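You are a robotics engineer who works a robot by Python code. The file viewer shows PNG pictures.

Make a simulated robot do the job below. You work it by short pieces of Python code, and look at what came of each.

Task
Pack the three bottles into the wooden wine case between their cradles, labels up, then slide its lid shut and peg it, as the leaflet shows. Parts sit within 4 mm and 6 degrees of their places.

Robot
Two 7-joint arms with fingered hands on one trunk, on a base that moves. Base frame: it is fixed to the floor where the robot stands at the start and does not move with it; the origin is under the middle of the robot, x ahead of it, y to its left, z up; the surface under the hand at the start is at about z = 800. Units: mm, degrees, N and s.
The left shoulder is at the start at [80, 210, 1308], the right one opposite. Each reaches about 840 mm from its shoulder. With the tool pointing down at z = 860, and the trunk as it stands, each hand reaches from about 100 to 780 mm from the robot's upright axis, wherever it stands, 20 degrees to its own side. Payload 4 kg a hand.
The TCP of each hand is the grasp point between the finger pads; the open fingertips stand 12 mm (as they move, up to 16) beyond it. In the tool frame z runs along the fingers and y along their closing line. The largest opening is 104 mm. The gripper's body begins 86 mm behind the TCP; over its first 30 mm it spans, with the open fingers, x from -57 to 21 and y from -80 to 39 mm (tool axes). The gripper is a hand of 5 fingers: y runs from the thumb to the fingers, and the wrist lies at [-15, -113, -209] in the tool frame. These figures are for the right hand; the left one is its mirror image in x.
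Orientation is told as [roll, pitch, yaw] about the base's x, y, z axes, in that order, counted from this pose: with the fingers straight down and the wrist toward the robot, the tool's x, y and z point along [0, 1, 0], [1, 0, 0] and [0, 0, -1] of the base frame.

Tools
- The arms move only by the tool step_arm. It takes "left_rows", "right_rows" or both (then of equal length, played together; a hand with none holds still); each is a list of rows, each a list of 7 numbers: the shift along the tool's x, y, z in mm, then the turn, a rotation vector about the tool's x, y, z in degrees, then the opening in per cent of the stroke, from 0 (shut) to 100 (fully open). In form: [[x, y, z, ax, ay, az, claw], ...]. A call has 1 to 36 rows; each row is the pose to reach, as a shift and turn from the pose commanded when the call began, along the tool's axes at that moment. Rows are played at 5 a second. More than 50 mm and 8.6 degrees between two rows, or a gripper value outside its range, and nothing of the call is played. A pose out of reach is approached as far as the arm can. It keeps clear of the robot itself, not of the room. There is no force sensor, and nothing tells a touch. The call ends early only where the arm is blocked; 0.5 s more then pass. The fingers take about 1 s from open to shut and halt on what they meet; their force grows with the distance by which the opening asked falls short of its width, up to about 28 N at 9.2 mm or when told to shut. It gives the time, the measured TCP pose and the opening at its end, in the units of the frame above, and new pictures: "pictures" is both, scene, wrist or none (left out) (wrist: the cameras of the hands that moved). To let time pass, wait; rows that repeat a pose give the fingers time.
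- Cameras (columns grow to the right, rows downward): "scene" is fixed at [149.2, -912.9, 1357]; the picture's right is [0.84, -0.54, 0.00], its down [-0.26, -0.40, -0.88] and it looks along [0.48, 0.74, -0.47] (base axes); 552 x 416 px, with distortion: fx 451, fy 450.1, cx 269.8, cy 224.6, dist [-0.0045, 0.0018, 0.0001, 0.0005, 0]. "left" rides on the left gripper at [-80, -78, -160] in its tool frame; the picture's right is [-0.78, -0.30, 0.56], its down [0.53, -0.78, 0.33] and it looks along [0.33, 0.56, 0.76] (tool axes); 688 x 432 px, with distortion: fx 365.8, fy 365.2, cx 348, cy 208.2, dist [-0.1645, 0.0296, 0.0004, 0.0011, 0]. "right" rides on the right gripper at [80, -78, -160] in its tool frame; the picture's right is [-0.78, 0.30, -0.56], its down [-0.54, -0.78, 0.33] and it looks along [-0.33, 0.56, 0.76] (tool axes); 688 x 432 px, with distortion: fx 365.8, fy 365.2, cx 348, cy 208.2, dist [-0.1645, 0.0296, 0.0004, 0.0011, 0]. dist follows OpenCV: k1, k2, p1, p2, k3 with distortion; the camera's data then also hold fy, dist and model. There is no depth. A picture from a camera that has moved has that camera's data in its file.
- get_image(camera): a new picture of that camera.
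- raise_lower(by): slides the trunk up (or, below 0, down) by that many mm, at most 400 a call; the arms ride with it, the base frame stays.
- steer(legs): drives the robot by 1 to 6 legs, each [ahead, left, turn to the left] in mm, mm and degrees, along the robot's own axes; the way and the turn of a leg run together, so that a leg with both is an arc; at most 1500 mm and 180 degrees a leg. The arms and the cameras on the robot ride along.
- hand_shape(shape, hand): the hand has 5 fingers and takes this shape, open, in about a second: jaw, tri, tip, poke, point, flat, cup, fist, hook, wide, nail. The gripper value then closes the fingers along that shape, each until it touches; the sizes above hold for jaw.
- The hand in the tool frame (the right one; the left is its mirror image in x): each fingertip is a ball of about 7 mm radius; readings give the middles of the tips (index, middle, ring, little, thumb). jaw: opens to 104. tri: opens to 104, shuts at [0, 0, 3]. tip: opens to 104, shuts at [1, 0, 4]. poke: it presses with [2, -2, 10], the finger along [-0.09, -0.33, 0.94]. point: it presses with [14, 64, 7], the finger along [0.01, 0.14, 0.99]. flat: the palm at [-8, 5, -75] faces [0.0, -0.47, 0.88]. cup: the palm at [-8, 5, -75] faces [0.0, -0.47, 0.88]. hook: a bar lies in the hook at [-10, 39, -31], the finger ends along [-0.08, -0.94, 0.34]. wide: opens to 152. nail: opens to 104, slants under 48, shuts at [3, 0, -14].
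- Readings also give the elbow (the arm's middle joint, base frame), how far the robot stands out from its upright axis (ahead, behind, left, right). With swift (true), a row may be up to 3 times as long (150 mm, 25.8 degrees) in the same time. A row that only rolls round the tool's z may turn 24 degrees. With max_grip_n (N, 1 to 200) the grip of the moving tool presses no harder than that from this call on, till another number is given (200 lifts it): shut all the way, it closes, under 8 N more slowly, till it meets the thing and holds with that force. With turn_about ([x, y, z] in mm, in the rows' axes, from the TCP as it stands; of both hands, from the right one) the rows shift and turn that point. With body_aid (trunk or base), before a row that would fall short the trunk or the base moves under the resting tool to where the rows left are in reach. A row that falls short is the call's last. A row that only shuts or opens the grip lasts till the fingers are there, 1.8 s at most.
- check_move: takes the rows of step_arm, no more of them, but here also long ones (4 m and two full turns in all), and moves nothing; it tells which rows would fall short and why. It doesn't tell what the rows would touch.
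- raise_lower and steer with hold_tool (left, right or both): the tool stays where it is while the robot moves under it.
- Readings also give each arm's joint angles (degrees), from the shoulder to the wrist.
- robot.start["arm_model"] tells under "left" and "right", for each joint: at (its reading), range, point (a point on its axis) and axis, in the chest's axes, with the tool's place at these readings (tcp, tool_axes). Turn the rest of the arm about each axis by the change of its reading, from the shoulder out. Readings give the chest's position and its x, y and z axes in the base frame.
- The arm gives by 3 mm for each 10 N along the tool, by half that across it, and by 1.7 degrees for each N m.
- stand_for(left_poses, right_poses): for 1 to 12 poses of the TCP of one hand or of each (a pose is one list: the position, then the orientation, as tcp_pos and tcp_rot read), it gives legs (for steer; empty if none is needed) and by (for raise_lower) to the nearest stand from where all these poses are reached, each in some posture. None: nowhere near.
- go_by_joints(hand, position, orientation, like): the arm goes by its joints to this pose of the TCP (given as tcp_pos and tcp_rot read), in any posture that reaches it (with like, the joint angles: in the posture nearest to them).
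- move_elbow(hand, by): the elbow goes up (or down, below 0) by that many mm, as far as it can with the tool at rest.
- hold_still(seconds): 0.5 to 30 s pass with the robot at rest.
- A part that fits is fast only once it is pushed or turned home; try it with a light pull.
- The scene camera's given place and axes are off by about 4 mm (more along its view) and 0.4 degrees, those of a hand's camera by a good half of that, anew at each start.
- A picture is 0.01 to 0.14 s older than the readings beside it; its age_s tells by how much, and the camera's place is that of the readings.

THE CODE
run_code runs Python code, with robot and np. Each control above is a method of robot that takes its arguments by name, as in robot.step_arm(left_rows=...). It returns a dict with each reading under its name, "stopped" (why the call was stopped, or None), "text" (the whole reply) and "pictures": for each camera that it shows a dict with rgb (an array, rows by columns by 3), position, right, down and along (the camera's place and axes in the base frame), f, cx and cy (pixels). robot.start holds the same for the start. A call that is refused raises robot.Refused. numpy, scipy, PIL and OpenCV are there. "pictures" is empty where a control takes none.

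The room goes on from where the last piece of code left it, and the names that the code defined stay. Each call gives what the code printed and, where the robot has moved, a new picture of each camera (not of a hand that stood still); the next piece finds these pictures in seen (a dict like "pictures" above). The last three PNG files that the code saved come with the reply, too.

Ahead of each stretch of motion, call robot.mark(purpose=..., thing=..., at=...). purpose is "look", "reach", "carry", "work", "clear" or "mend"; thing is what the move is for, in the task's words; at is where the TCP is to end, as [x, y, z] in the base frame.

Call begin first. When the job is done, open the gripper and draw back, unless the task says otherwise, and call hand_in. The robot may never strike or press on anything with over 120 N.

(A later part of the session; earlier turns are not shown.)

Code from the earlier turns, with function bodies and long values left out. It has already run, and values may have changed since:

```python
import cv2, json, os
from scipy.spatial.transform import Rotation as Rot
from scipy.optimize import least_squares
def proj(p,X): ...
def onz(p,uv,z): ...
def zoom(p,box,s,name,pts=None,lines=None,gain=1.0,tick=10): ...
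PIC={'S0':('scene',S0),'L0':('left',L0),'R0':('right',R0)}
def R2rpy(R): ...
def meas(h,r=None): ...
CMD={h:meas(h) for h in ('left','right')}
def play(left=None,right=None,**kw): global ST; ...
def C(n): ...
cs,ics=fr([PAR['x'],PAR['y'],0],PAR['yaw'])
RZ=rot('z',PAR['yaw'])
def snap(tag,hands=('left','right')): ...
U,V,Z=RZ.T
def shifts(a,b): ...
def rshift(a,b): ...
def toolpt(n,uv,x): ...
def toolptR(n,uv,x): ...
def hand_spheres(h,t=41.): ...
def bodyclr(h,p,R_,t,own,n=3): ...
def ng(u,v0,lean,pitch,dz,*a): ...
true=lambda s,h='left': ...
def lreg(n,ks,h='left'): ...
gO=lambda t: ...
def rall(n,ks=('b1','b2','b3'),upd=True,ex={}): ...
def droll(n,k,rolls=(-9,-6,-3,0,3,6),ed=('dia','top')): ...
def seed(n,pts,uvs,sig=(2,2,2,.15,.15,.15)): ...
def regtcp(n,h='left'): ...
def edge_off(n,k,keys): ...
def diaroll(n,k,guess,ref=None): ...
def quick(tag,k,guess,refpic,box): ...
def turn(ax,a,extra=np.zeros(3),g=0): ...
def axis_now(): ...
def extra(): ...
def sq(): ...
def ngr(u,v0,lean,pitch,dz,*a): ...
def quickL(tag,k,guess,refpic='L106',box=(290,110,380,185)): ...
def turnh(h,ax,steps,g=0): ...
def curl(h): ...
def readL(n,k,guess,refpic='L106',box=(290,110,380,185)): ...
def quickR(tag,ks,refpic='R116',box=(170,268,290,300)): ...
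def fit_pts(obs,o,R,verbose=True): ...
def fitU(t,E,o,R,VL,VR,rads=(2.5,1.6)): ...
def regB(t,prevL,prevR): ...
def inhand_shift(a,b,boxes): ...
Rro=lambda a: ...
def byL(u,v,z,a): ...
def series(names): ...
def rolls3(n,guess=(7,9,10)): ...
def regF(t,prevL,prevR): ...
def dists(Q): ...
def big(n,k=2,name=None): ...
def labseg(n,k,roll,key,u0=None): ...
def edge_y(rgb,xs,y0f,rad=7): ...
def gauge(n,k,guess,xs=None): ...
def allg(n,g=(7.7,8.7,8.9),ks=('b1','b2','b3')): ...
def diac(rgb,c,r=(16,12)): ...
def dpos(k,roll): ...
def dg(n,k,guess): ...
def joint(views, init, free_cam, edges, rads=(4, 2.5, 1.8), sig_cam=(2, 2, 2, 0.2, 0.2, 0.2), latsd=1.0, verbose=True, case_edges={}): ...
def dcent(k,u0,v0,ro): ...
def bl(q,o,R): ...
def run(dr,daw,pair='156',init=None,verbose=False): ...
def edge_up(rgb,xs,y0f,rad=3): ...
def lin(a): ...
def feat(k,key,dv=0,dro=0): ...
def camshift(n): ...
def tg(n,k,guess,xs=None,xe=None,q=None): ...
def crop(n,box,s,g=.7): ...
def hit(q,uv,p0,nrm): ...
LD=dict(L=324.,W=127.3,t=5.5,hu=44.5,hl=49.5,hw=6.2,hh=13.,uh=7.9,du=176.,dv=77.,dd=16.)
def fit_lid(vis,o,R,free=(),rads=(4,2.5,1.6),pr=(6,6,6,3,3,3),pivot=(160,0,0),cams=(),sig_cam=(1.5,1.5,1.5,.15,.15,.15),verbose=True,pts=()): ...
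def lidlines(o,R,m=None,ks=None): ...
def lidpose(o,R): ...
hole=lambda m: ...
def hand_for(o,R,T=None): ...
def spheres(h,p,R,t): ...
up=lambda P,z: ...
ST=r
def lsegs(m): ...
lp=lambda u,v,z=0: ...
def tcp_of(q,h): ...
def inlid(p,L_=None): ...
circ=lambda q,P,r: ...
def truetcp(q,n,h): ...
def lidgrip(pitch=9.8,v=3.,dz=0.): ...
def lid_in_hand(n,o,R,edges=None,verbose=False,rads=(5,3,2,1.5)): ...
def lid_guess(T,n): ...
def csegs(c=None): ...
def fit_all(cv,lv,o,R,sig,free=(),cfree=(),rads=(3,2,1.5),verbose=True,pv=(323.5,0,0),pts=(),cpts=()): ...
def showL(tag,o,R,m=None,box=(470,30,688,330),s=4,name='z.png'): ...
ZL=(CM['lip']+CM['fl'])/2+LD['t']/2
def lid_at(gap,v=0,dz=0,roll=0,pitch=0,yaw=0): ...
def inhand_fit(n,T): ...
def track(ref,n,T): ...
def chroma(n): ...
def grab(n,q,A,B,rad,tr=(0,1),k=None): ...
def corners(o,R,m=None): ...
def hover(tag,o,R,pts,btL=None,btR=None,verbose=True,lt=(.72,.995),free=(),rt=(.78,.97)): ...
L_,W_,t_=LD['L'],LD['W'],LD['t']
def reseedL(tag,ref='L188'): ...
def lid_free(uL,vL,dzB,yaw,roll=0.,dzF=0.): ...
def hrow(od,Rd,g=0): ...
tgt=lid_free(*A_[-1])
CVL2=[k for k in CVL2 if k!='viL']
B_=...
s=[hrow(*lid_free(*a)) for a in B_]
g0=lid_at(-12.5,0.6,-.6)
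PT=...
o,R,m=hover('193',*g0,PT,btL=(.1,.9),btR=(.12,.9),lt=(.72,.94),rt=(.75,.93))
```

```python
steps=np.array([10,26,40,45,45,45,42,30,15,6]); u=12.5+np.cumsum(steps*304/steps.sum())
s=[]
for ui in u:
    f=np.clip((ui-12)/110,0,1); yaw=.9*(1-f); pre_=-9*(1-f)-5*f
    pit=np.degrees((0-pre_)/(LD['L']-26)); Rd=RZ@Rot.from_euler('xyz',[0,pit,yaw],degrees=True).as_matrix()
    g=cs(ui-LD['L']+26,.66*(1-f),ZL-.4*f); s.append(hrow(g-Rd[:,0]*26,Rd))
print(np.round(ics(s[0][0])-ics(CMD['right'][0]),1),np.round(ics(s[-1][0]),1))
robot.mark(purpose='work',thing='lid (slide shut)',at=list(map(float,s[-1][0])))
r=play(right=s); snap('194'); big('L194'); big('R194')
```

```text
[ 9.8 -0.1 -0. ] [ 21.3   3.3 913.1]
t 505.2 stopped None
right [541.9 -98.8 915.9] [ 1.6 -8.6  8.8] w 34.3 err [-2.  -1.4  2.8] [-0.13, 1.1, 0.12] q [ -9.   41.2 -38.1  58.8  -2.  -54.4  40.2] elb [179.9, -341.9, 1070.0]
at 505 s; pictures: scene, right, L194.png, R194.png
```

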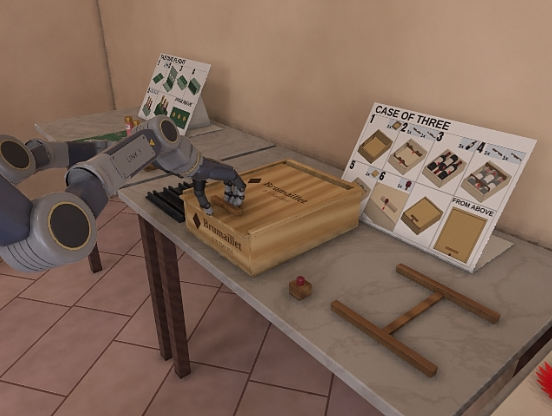

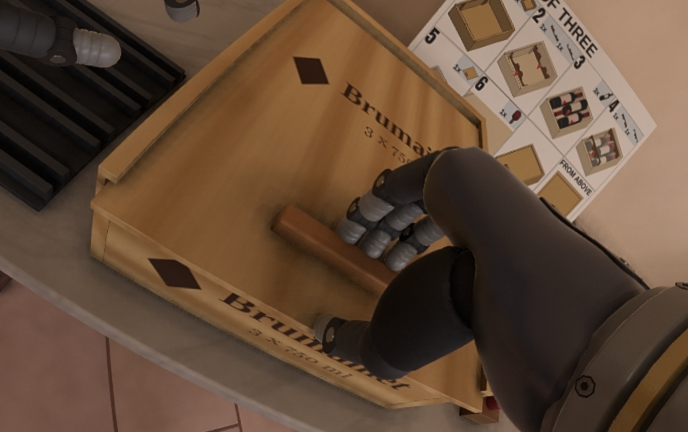

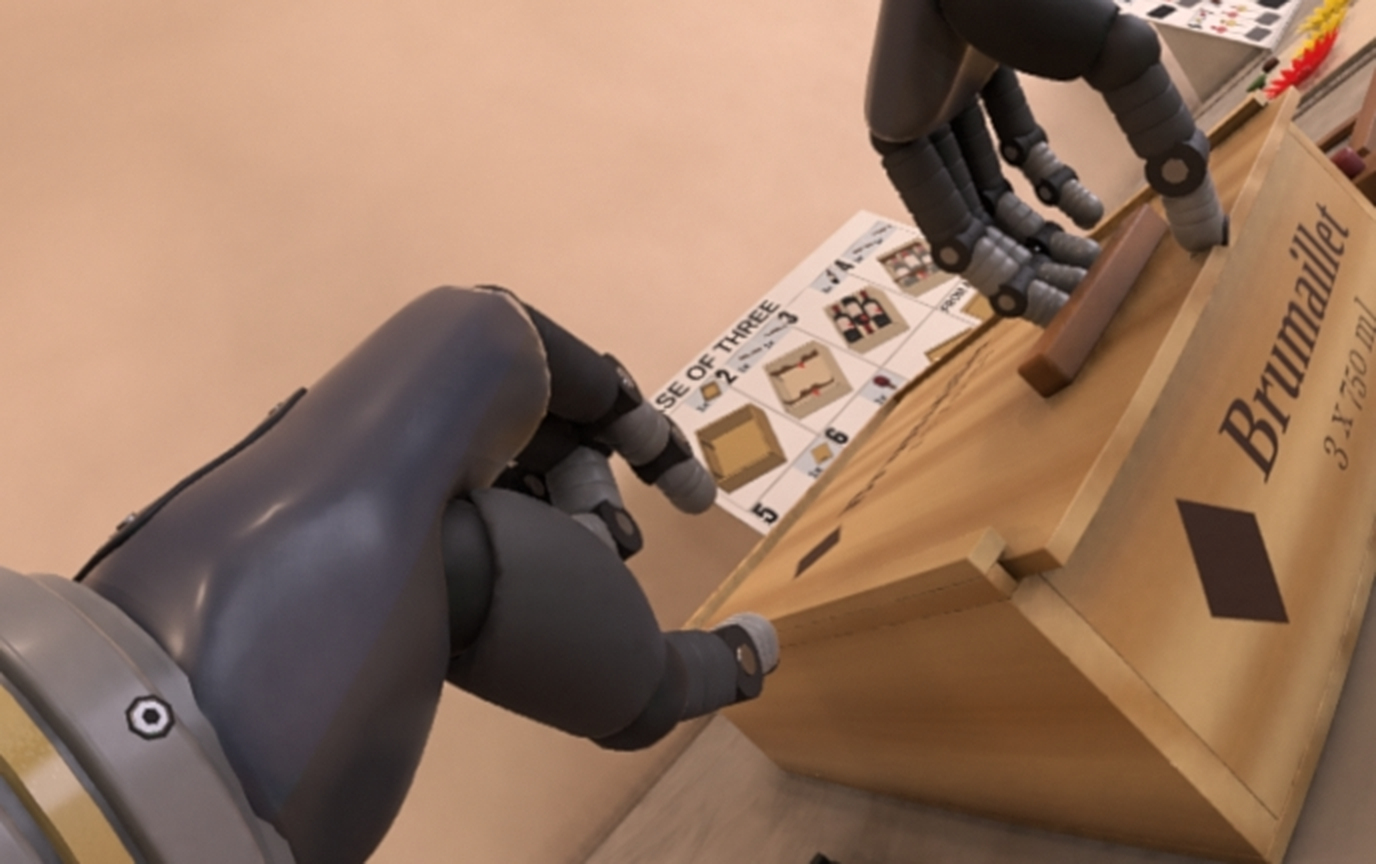

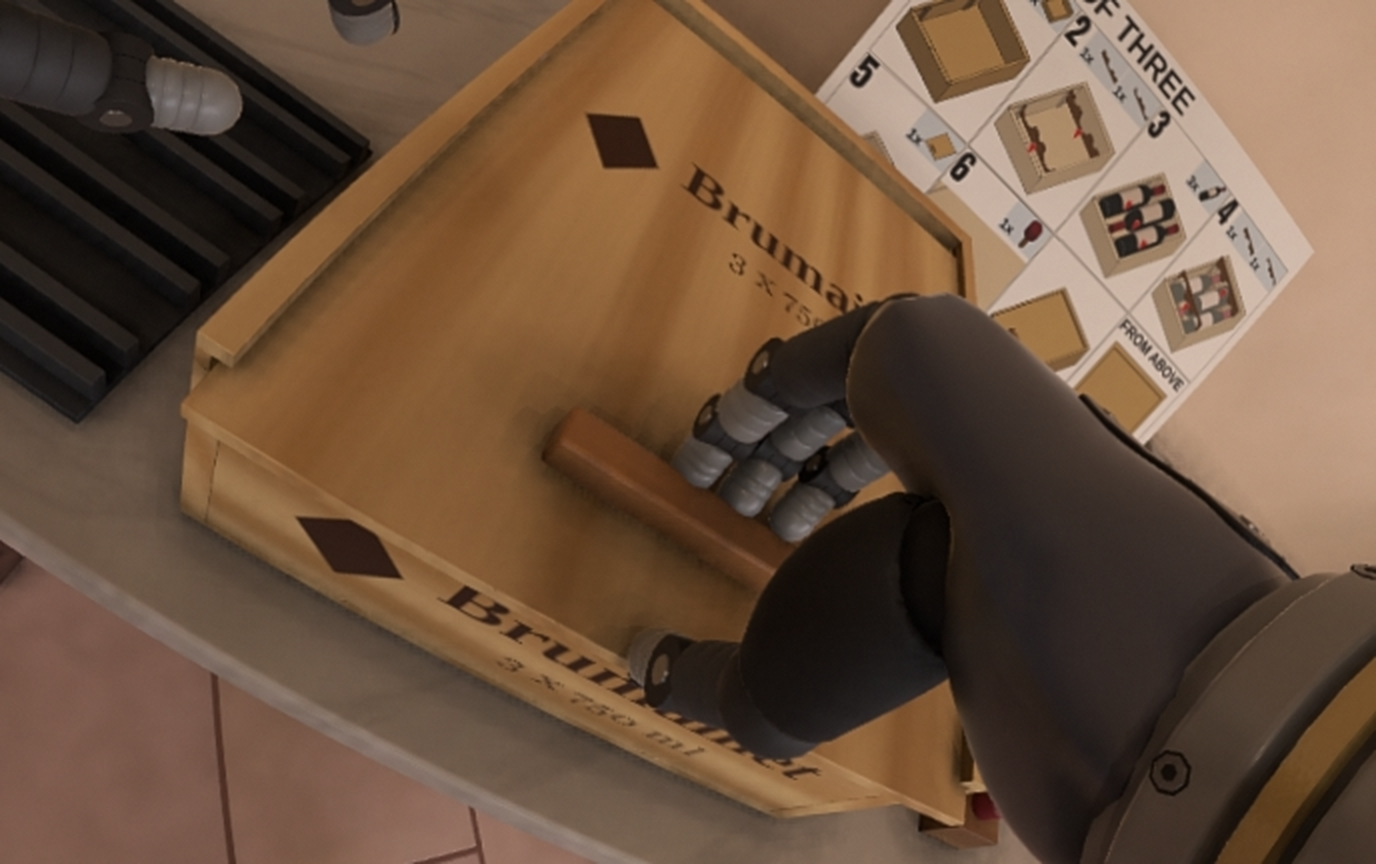

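```python
import inspect
snap('195',('left','right','scene'))
big('L195',2,'a.png'); big('R195',2,'b.png'); big('S195',2,'c.png')
print(meas('right'),ics(meas('right')[0]),R2rpy(meas('right')[1]),ics(CMD['right'][0]),R2rpy(CMD['right'][1]))
print(ST['text'])
```

```text
(array([541.9, -98.8, 915.9]), array([[-0.2,  1. ,  0.1],
       [ 1. ,  0.2,  0.1],
       [ 0. ,  0.1, -1. ]])) [ 19.1   2.2 915.9] [ 1.6 -8.6  8.8] [ 21.3   3.3 913.1] [ 1.6 -9.7  8.7]
time: 505.2
left_tcp_pos: [554.0, 59.4, 947.6]
left_tcp_rot: [20.1, -53.0, -52.7]
left_width: 29.3
left_shape: tip
left_fingertips: [[0.2, 23.2, 4.4], [8.0, -4.3, -47.2], [24.9, -6.0, -55.3], [36.0, -7.8, -61.7], [-0.4, -24.2, 3.1]]
left_joint angles: [-11.3, 34.4, 67.2, 53.9, 62.6, -77.8, -120.9]
left_elbow: [153.4, 8.9, 1058.4]
right_tcp_pos: [541.9, -98.8, 915.9]
right_tcp_rot: [1.6, -8.6, 8.8]
right_width: 34.3
right_shape: jaw
right_fingertips: [[6.6, 25.9, 4.4], [-11.3, 26.4, 4.2], [-27.9, 27.6, -0.1], [-42.6, 23.2, -11.5], [-2.6, -28.4, 3.4]]
right_joint angles: [-9.0, 41.2, -38.1, 58.8, -2.0, -54.4, 40.2]
right_elbow: [179.9, -341.9, 1070.0]
right joints allow a turn about the tool's z of: [70.0, -90.0]
trunk travel left (down, up): [-683.0, 157.0]
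robot x, y, heading: [-87.9, -146.9, -0.4]
stands out: [686.0, 270.0, 413.0, 283.0]
chest position: [-83.1, -147.4, 1306.9]
chest axes: [[1.0, -0.0046, -0.0013], [0.0046, 1.0, -0.0004], [0.0013, 0.0004, 1.0]]
at 505 s; pictures: a.png, b.png, c.png
```

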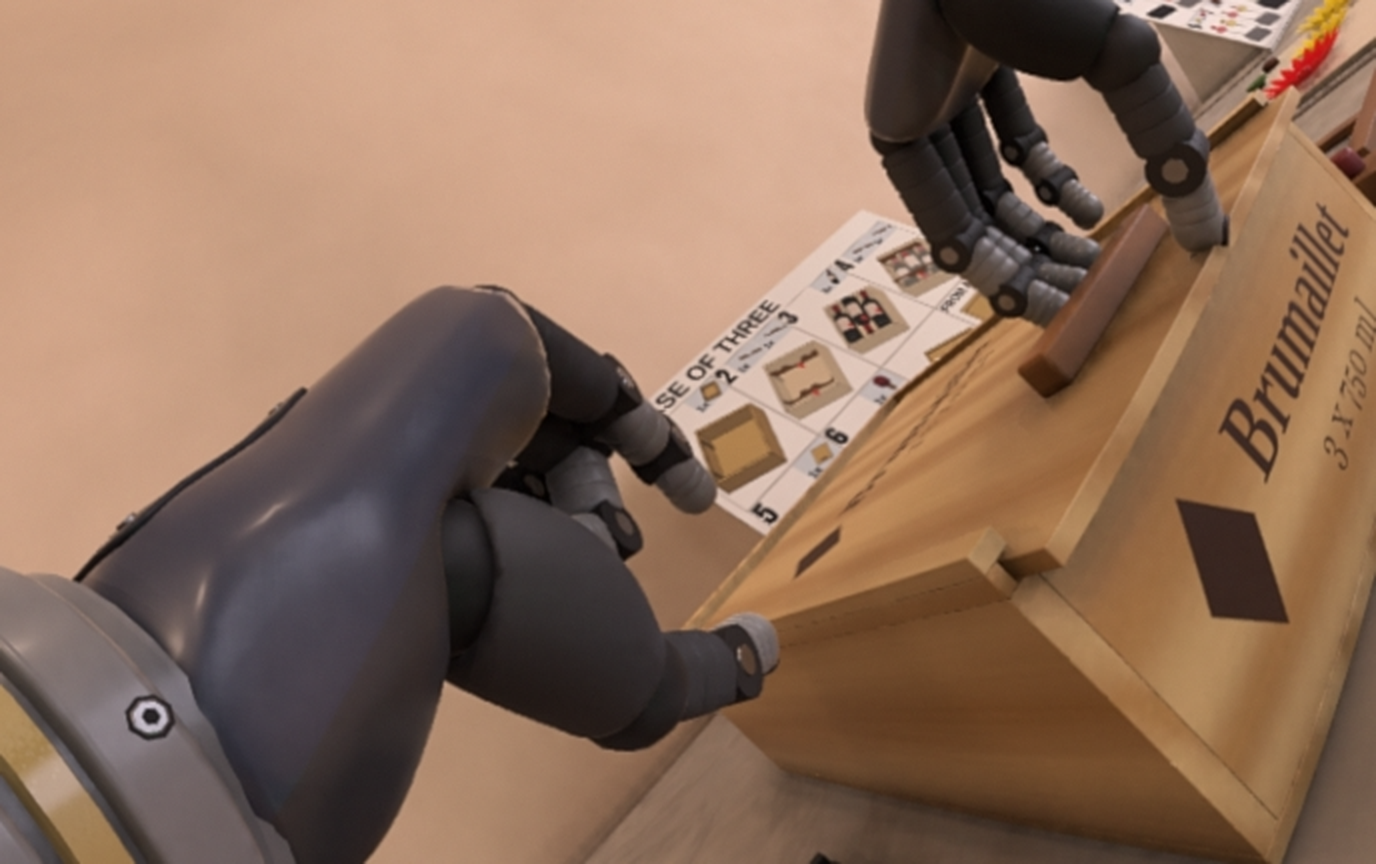

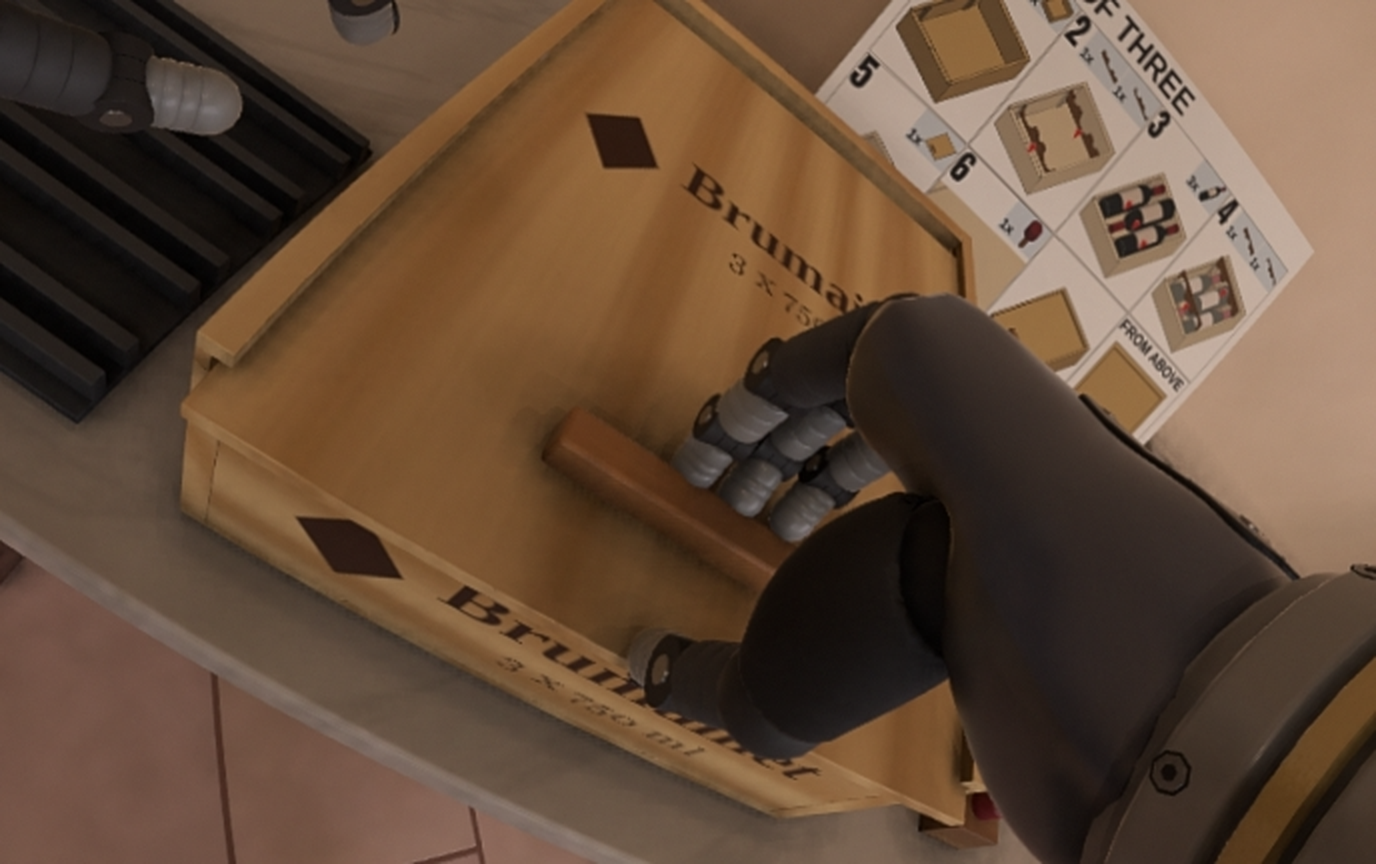

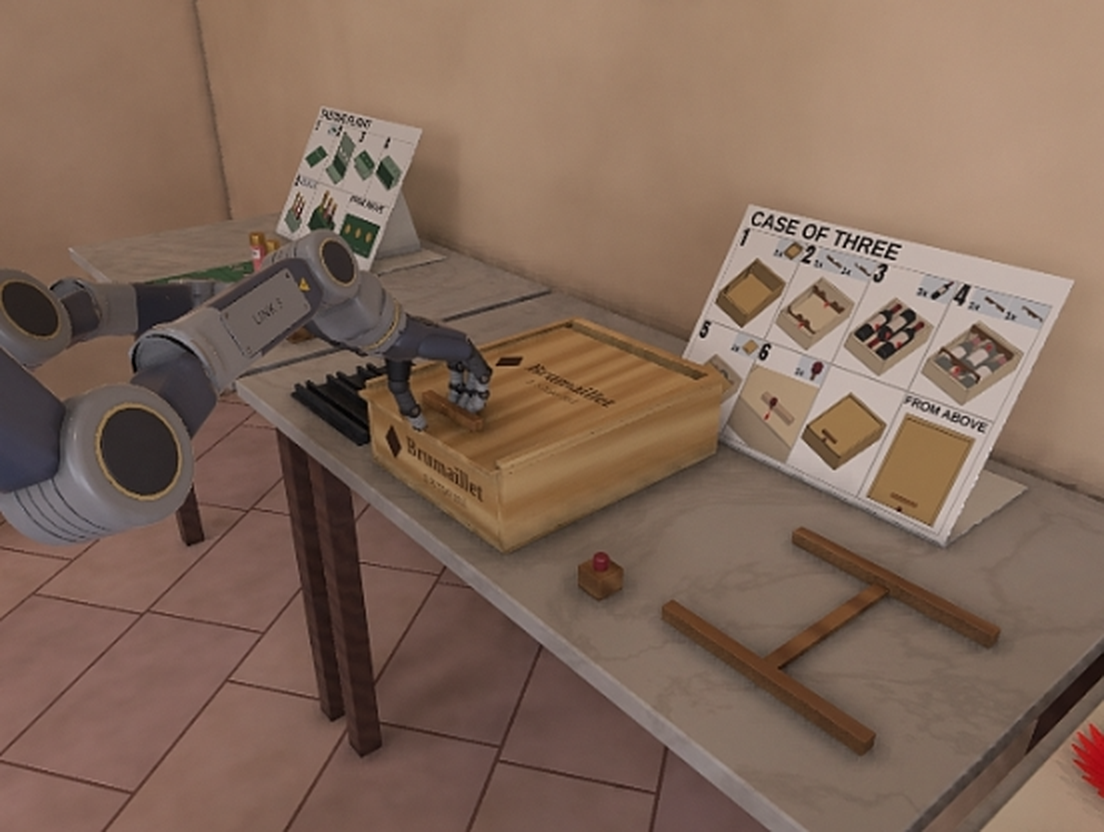

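```python
try:
    print(reseedL('195'))
except Exception as e: print('err',e)
E=csegs(); print(list(E.keys()))
o,R=cs(-12,0,ZL),RZ
zoom(C('L195'),(470,30,688,330),4,'a.png',lines=lidlines(o,R,None,('Lt','Ft','Fb','vFL','hFt','hFb','hLt','hLb'))+[np.linspace(*E[k],20) for k in ('vFL','oL','iL','viL','lfL','iR','lipR')],gain=1.2)
zoom(C('L195'),(480,250,560,320),10,'b.png',gain=1.2)
zoom(C('R195'),(70,150,170,270),8,'c.png',gain=1.3)
```

```text
([-3.200000047683716, 3.25], [-1.2000000476837158, -1.3200000524520874])
['oL', 'iL', 'lipL', 'gbL', 'vFL', 'vBL', 'bL', 'viL', 'lfL', 'oR', 'iR', 'lipR', 'gbR', 'vFR', 'vBR', 'bR', 'viR', 'lfR', 'bF', 'fo', 'fi', 'oB']
at 505 s; pictures: a.png, b.png, c.png
```

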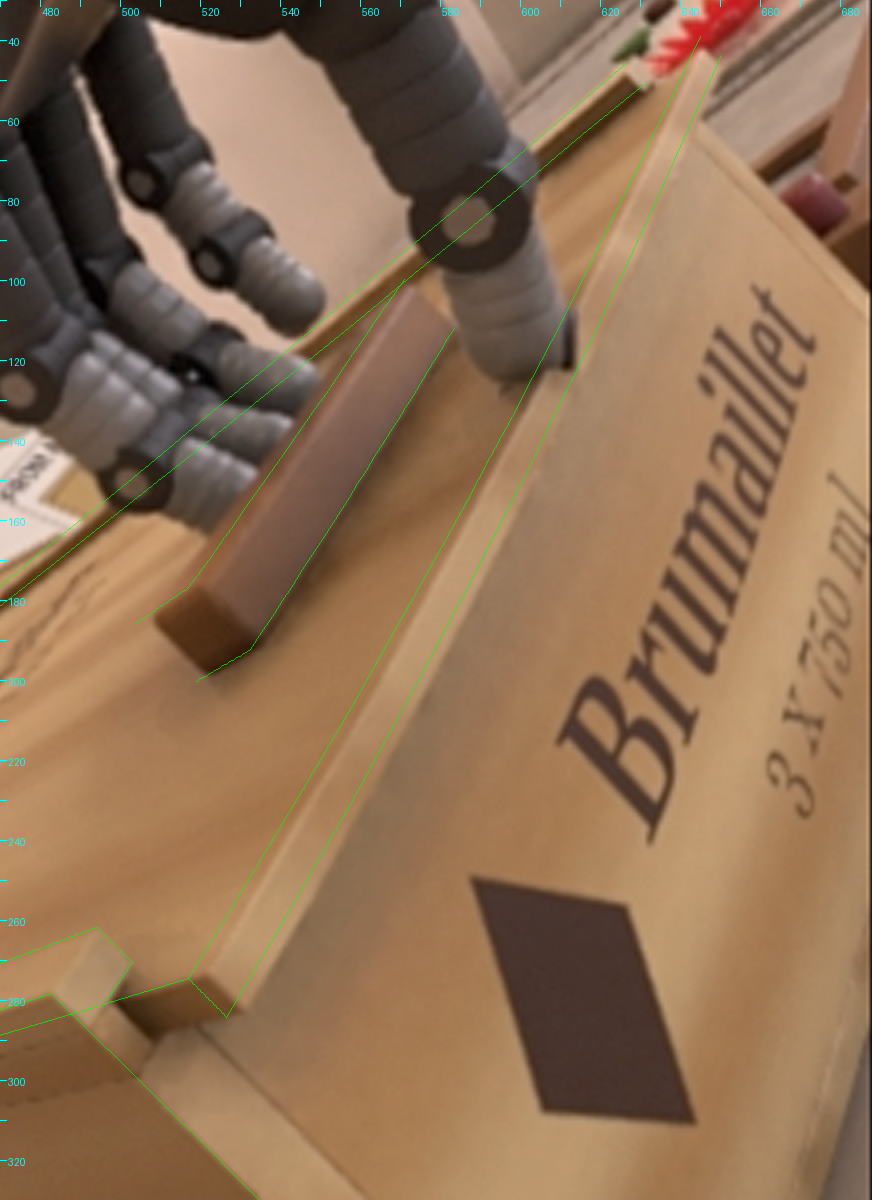

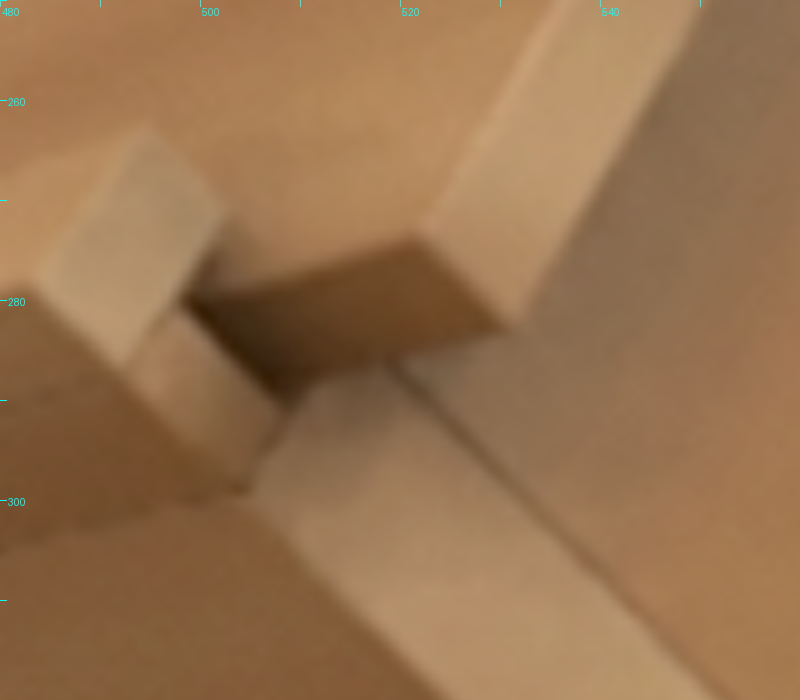

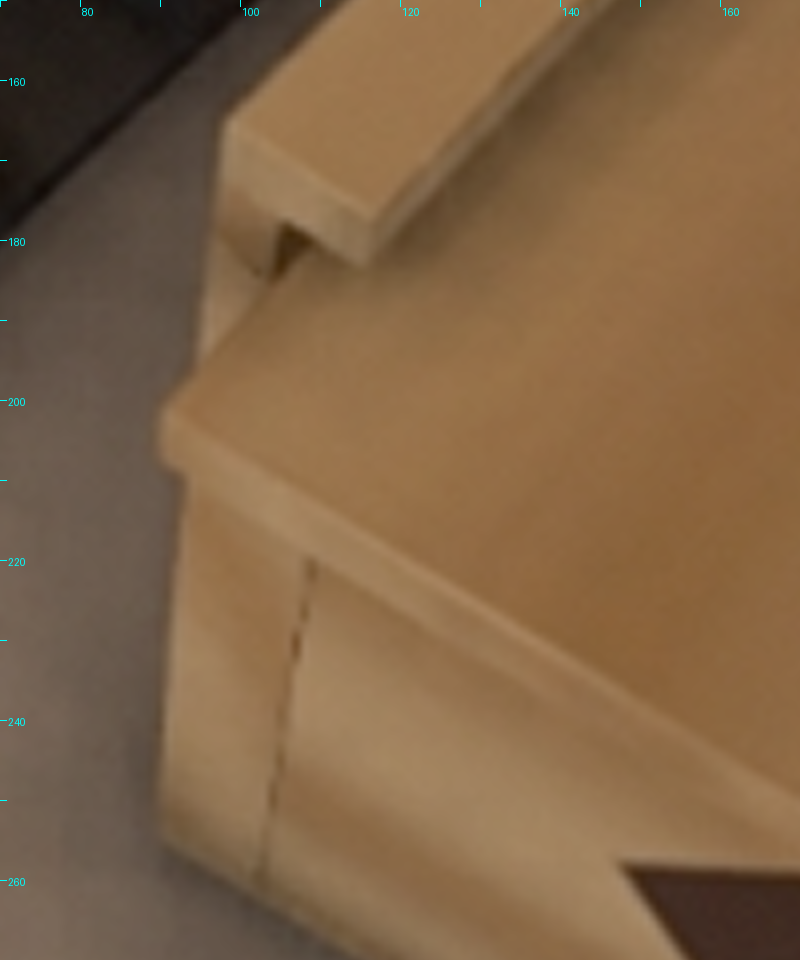

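```python
q=C('L195')
for uv,z in (((521.5,273.5),ZL),((530.8,282.7),ZL-5.6)):
    print(ics(onz(q,uv,z)), ics(hit(q,uv,cs(0,127.65,0),V)))
print(ZL)
zoom(C('R195'),(280,0,500,160),5,'a.png',gain=1.4)
zoom(C('R195'),(260,180,460,380),5,'b.png',gain=1.5)
zoom(C('S195'),(260,150,380,215),9,'c.png',gain=1.2)
p,R=meas('right')
print([ics(p+R@np.array(t)).round(1).tolist() for t in ST['right_fingertips']])
```

```text
[-14.9 127.9 904.9] [-14.6 127.7 904.7]
[-14.3 127.4 899.3] [-14.7 127.7 899.5]
904.8842087898076
[[45.2, 9.5, 915.6], [46.1, -8.4, 915.4], [47.2, -25.1, 919.4], [41.5, -40.2, 929.6], [-8.4, -1.0, 908.2]]
at 505 s; pictures: a.png, b.png, c.png
```

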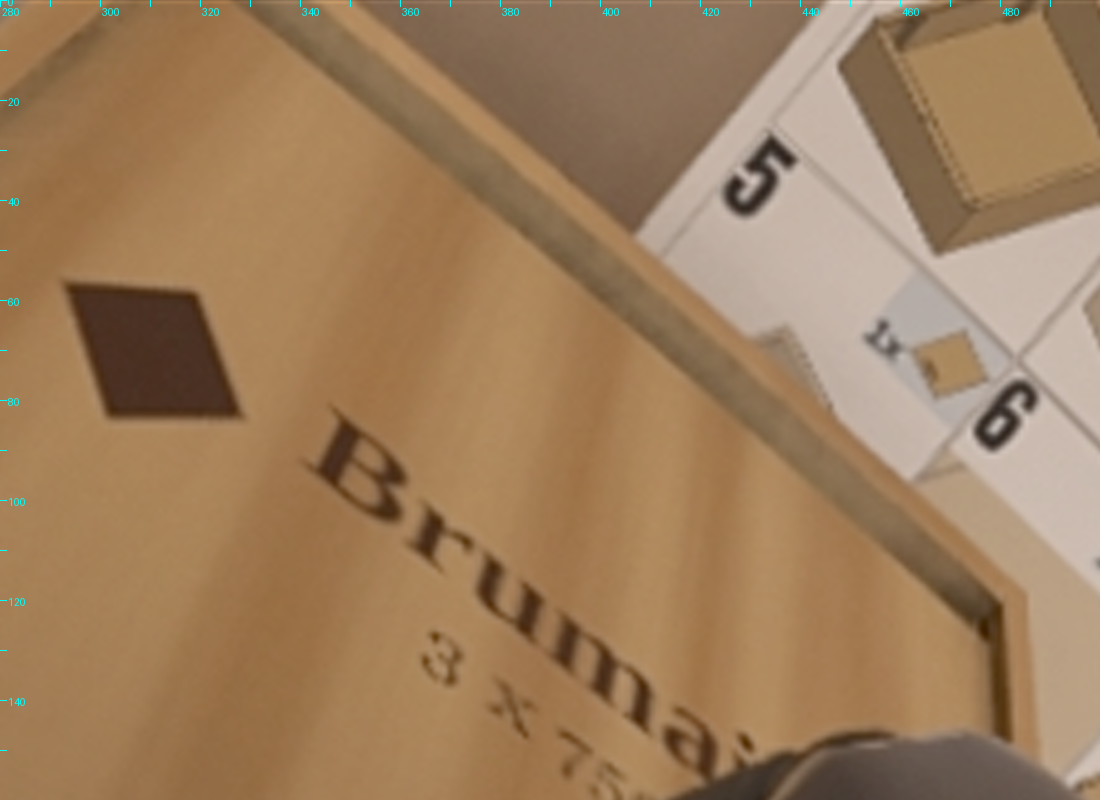

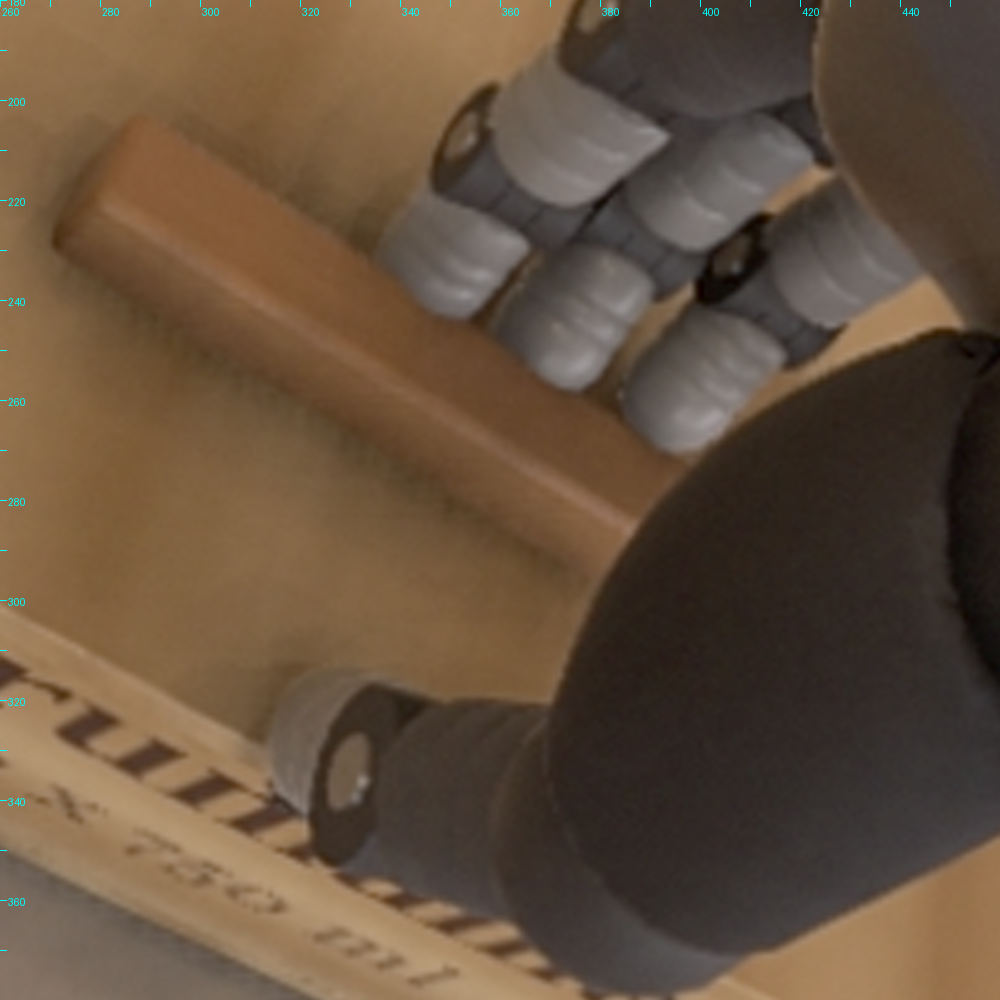

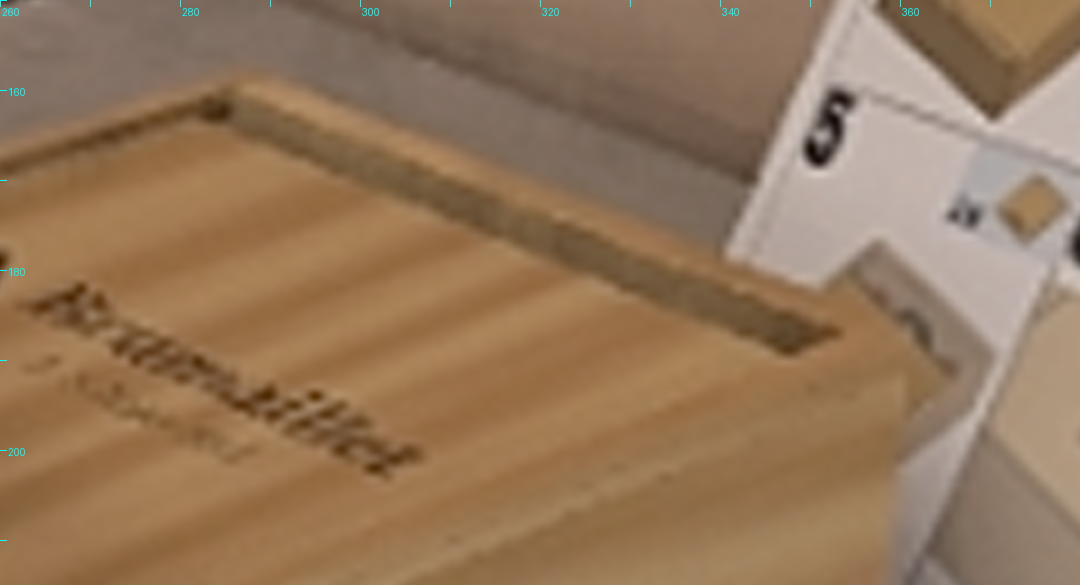

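```python
p,R=CMD['right']
seq=[(p+U*d,R,0.) for d in (4.5,10,14,16)]
robot.mark(purpose='work',thing='lid',at=[float(x) for x in seq[-1][0]])
play(right=seq); snap('196')
try: print(reseedL('196'))
except Exception as e: print('err',e)
p,R=meas('right'); print(ics(p),[ics(p+R@np.array(t)).round(1).tolist() for t in ST['right_fingertips']])
zoom(C('L196'),(470,30,688,330),4,'a.png',gain=1.2)
zoom(C('L196'),(470,250,550,320),10,'b.png',gain=1.2)
```

```text
t 506.2 stopped None
right [556.6 -95.2 916.4] [ 1.6 -8.5  8.9] w 31.7 err [-3.1  0.1  3.3] [-0.15, 1.2, 0.22] q [-10.4  44.3 -37.5  53.6  -0.6 -52.4  39.6] elb [192.0, -335.5, 1080.7]
([-3.2300000190734863, 4.190000057220459], [-1.2300000190734863, -0.7400000095367432])
[ 34.2   3.8 916.4] [[59.3, 10.9, 917.1], [59.4, -6.1, 915.7], [59.5, -22.5, 919.3], [55.2, -39.0, 930.4], [6.4, 0.9, 908.4]]
at 506 s; pictures: scene, right, a.png, b.png
```

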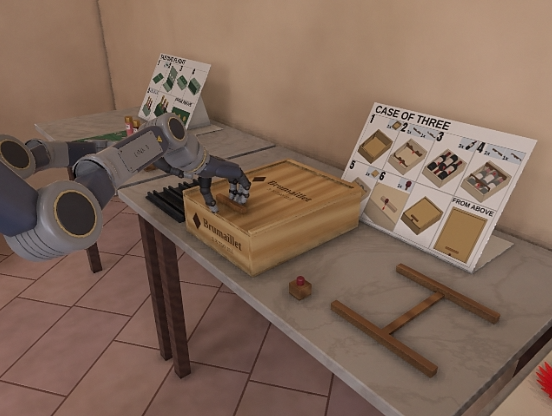

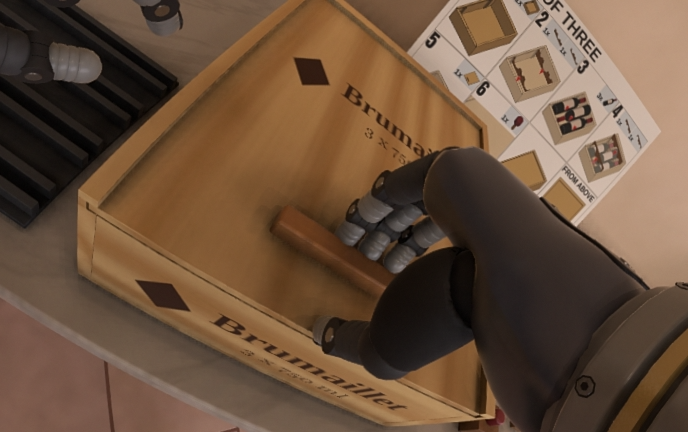

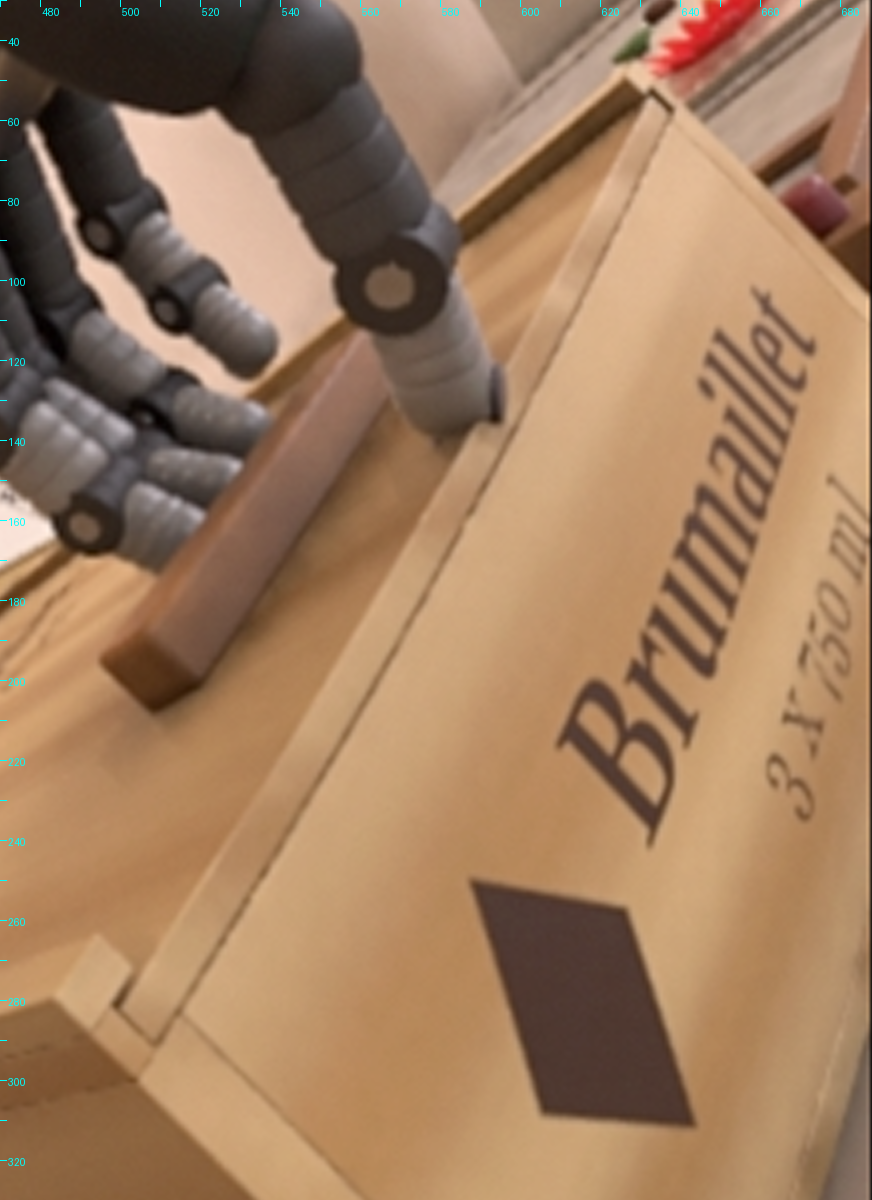

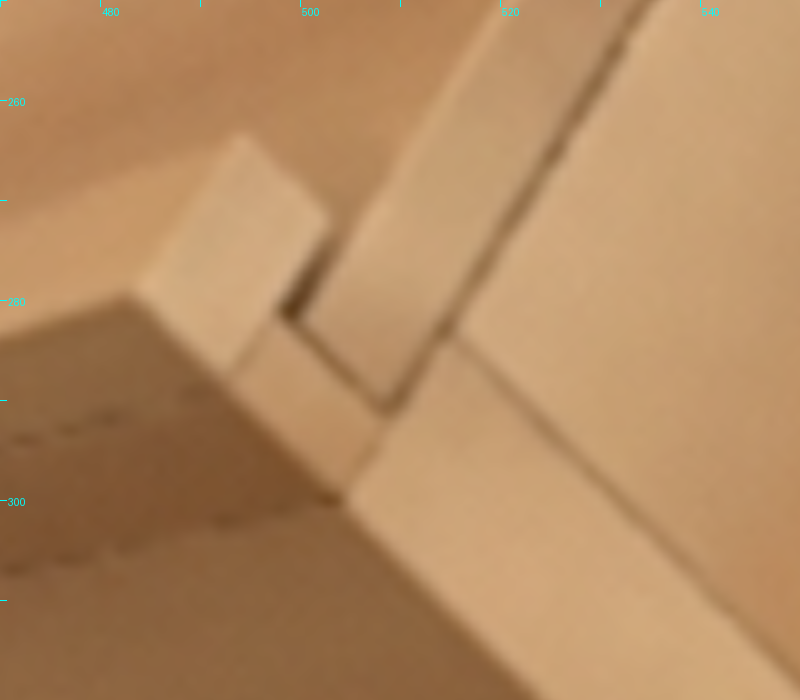

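```python
snap('196',('scene',))
zoom(C('R184'),(66,108,136,178),12,'a.png',gain=1.3)
zoom(C('R185'),(40,16,110,86),12,'b.png',gain=1.3)
zoom(C('S196'),(280,266,320,306),20,'c.png',gain=1.3)
for n in PIC:
    uv=proj(C(n),np.array([[591.6,-335.2,834]]))[0]; d=np.array([591.6,-335.2,834])-C(n)['position']
    if 0<uv[0]<688 and 0<uv[1]<432 and d@C(n)['along']>0.6*np.linalg.norm(d) and np.linalg.norm(d)<480: print(n,uv.round(0),round(np.linalg.norm(d)),C(n)['position'].round(0))
```

```text
L21 [393. 380.] 413 [ 749.  -96. 1132.]
L22 [403. 426.] 365 [ 768.  -94. 1045.]
R31 [607.   1.] 433 [ 736.  -58. 1135.]
R34 [583.  39.] 418 [ 750.  -99. 1140.]
R36 [ 89. 374.] 335 [ 563.  -88. 1059.]
R37 [ 81. 378.] 290 [ 569. -119. 1027.]
R38 [ 96. 361.] 302 [ 564. -100. 1021.]
L59 [378.  77.] 479 [ 635.  -25. 1197.]
L95 [377. 170.] 359 [ 476.  -49. 1018.]
L101b [370. 161.] 342 [479. -52. 990.]
L122 [397. 171.] 358 [471. -42. 999.]
L157 [426. 164.] 368 [ 528.  -19. 1010.]
L158 [408. 142.] 336 [530. -36. 974.]
L159 [398. 119.] 326 [535. -60. 999.]
L164 [400. 114.] 395 [ 534.  -44. 1095.]
L177 [410. 137.] 348 [ 531.  -43. 1014.]
L179 [393. 126.] 417 [ 519.  -34. 1113.]
R184 [ 96. 140.] 309 [ 440. -440. 1082.]
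R185 [73. 46.] 215 [ 471. -442.  976.]
R186 [74. 40.] 213 [ 471. -442.  973.]
R187 [77. 92.] 247 [ 464. -443. 1017.]
R194 [496. 401.] 414 [ 427.  -35. 1066.]
R195 [496. 401.] 414 [ 427.  -35. 1066.]
R196 [497. 416.] 412 [ 442.  -31. 1067.]
at 506 s; pictures: a.png, b.png, c.png
```

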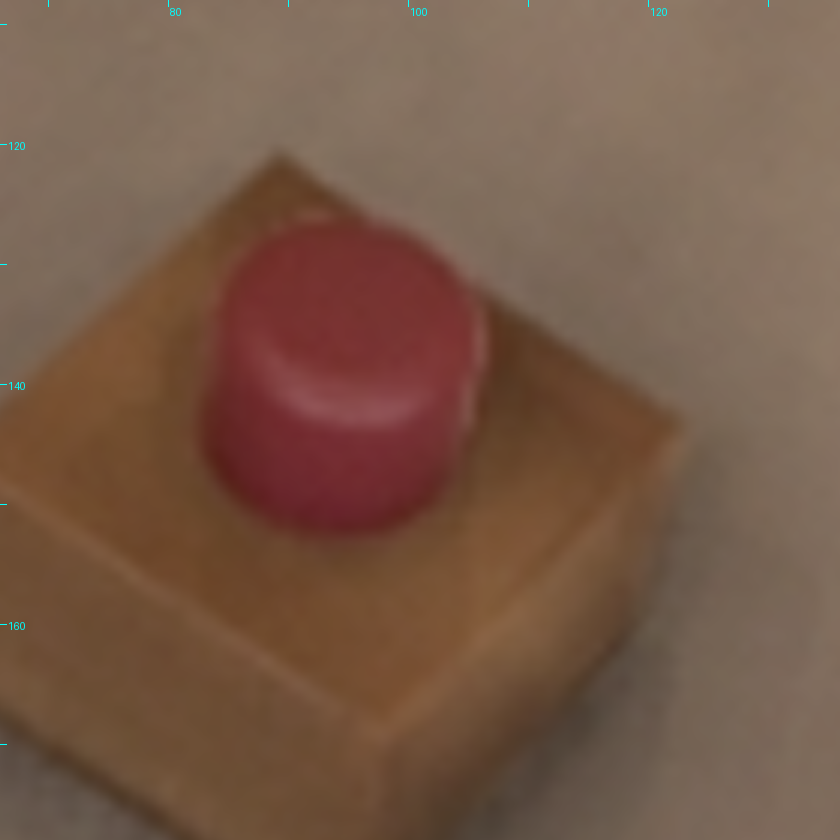

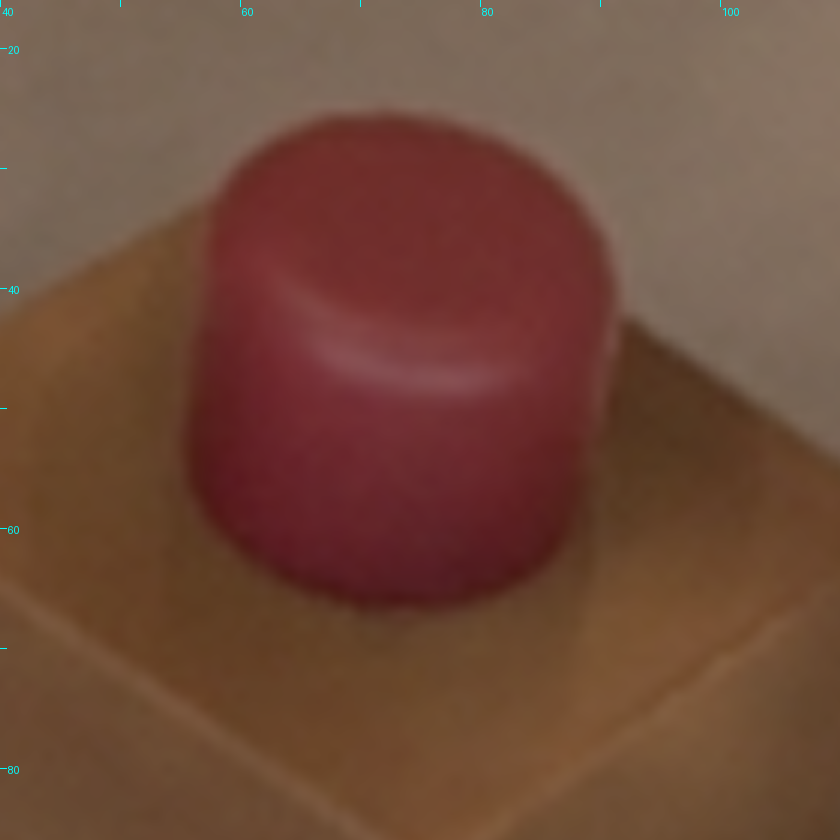

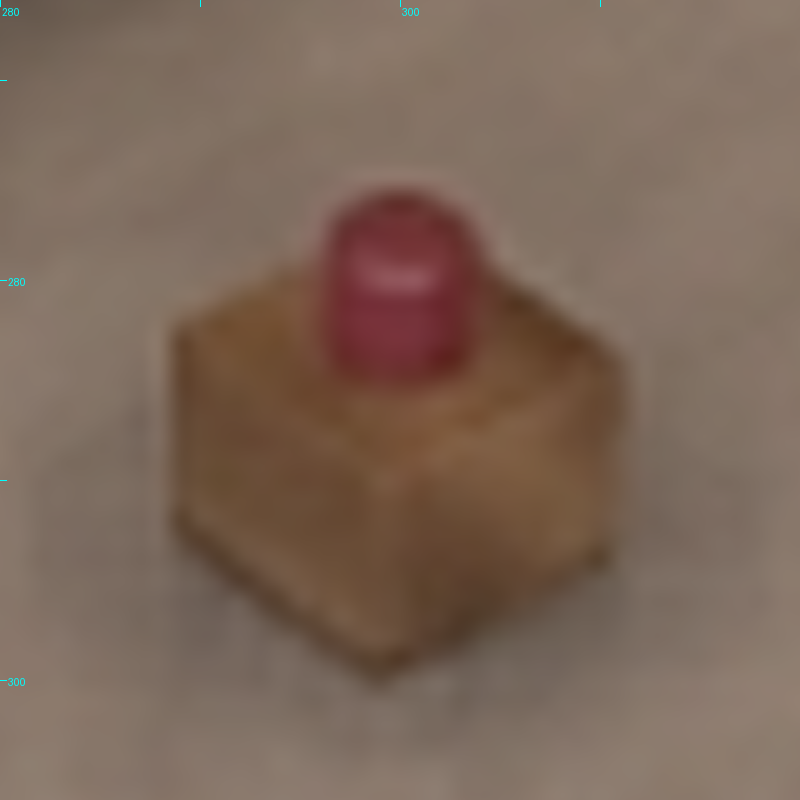

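```python
def redcont(n,X,rmm=16,k=6):
    q=C(n); uv=proj(q,np.array([X],float))[0]; d=np.linalg.norm(np.array(X)-q['position']); r=int(rmm*q['f']/d*1.25)+3
    x0,y0=int(uv[0])-r,int(uv[1])-r; M=np.array([[k,0,-x0*k],[0,k,-y0*k]],float)
    im=cv2.warpAffine(q['rgb'],M,(2*r*k,2*r*k),flags=cv2.INTER_CUBIC,borderMode=cv2.BORDER_REPLICATE).astype(float)+1
    f=cv2.GaussianBlur((im[...,0]+im[...,2]-2*im[...,1])/im.sum(2),(0,0),k*.5)
    hi=np.percentile(f,95); lo=np.median(f); m=(f>lo+.45*(hi-lo)).astype(np.uint8)
    cs_=cv2.findContours(m,cv2.RETR_EXTERNAL,cv2.CHAIN_APPROX_NONE)[0]; c=max(cs_,key=cv2.contourArea)[:,0]
    return c/k+[x0,y0]
def knobpts(x,ax=(0,0,1),rr=1.5):
    top=np.array(x[:3]); r,h=x[3],x[4]; a=np.array(ax,float); a/=np.linalg.norm(a); e1=np.cross(a,[0,1,0]); e1/=np.linalg.norm(e1); e2=np.cross(a,e1)
    t=np.linspace(0,2*np.pi,72,endpoint=False); ring=np.outer(np.cos(t),e1)+np.outer(np.sin(t),e2); out=[]
    for ph in np.linspace(0,np.pi/2,4):
        out.append(top-a*(rr-rr*np.sin(ph))+ring*(r-rr+rr*np.cos(ph))); out.append(top-a*(h-rr+rr*np.sin(ph))+ring*(r-rr+rr*np.cos(ph)))
    return np.vstack(out)
DIRS=np.stack([np.cos(np.linspace(0,2*np.pi,24,endpoint=False)),np.sin(np.linspace(0,2*np.pi,24,endpoint=False))],1)
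def fitknob(ns,x0,fix=None):
    S={n:(redcont(n,np.array(x0[:3])-[0,0,7])@DIRS.T).max(0) for n in ns}
    def res(x): 
        r=np.concatenate([(proj(C(n),knobpts(x))@DIRS.T).max(0)-S[n] for n in ns])
        return r if fix is None else np.r_[r,[(x[i]-v)*20 for i,v in fix.items()]]
    s=least_squares(res,x0,loss='soft_l1'); r=res(s.x)[:24*len(ns)].reshape(len(ns),-1)
    print(ns,s.x.round(2),'res',[(np.linalg.lstsq(np.c_[DIRS,np.ones(24)],v,rcond=None)[0].round(1).tolist()) for v in r]); return s.x
x0=[591.6,-335.2,840,8,14]
for ns in (['R184','R185','R186','R187'],['R184','R185','R187','R36','R37','R38'],['R184','R185','R187','S196'],['R184','R185','R187','R36','R37','R38','S196']):
    try: xk=fitknob(ns,x0)
    except Exception as e: print(e)
q=C('S196')
print('block', [onz(q,uv,802.8).round(1) for uv in ((288.5,292),(299,300.3),(310.5,294))])
zoom(C('R185'),(20,0,140,120),7,'a.png',pts=knobpts(xk)[::3],gain=1.3)
```

```text
['R184', 'R185', 'R186', 'R187'] [ 594.3 -332.4  834.8    7.9   14.3] res [[0.9, 0.7, -0.0], [-1.3, 3.3, 0.0], [-0.0, -0.5, 0.0], [0.1, -2.0, -0.0]]
['R184', 'R185', 'R187', 'R36', 'R37', 'R38'] [ 591.5 -335.   839.3    7.6   13.1] res [[1.6, 0.9, -0.4], [-0.7, 0.9, -0.4], [0.5, -2.9, -0.5], [0.2, 0.2, 0.4], [-3.5, -1.0, 0.5], [1.5, -0.3, 0.5]]
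['R184', 'R185', 'R187', 'S196'] [ 591.6 -334.8  839.5    7.7   13.9] res [[1.5, 0.9, -0.1], [-0.9, 1.0, 0.1], [0.3, -2.9, -0.1], [-0.1, 0.0, -0.1]]
['R184', 'R185', 'R187', 'R36', 'R37', 'R38', 'S196'] [ 591.5 -335.   839.3    7.6   13.1] res [[1.6, 0.9, -0.4], [-0.7, 0.9, -0.4], [0.5, -2.9, -0.4], [0.2, 0.2, 0.4], [-3.5, -1.0, 0.5], [1.5, -0.3, 0.6], [-0.1, -0.0, -0.2]]
block [array([ 575.3, -320.4,  802.8]), array([ 577.2, -353.3,  802.8]), array([ 608.1, -349.6,  802.8])]
at 506 s; pictures: a.png
```

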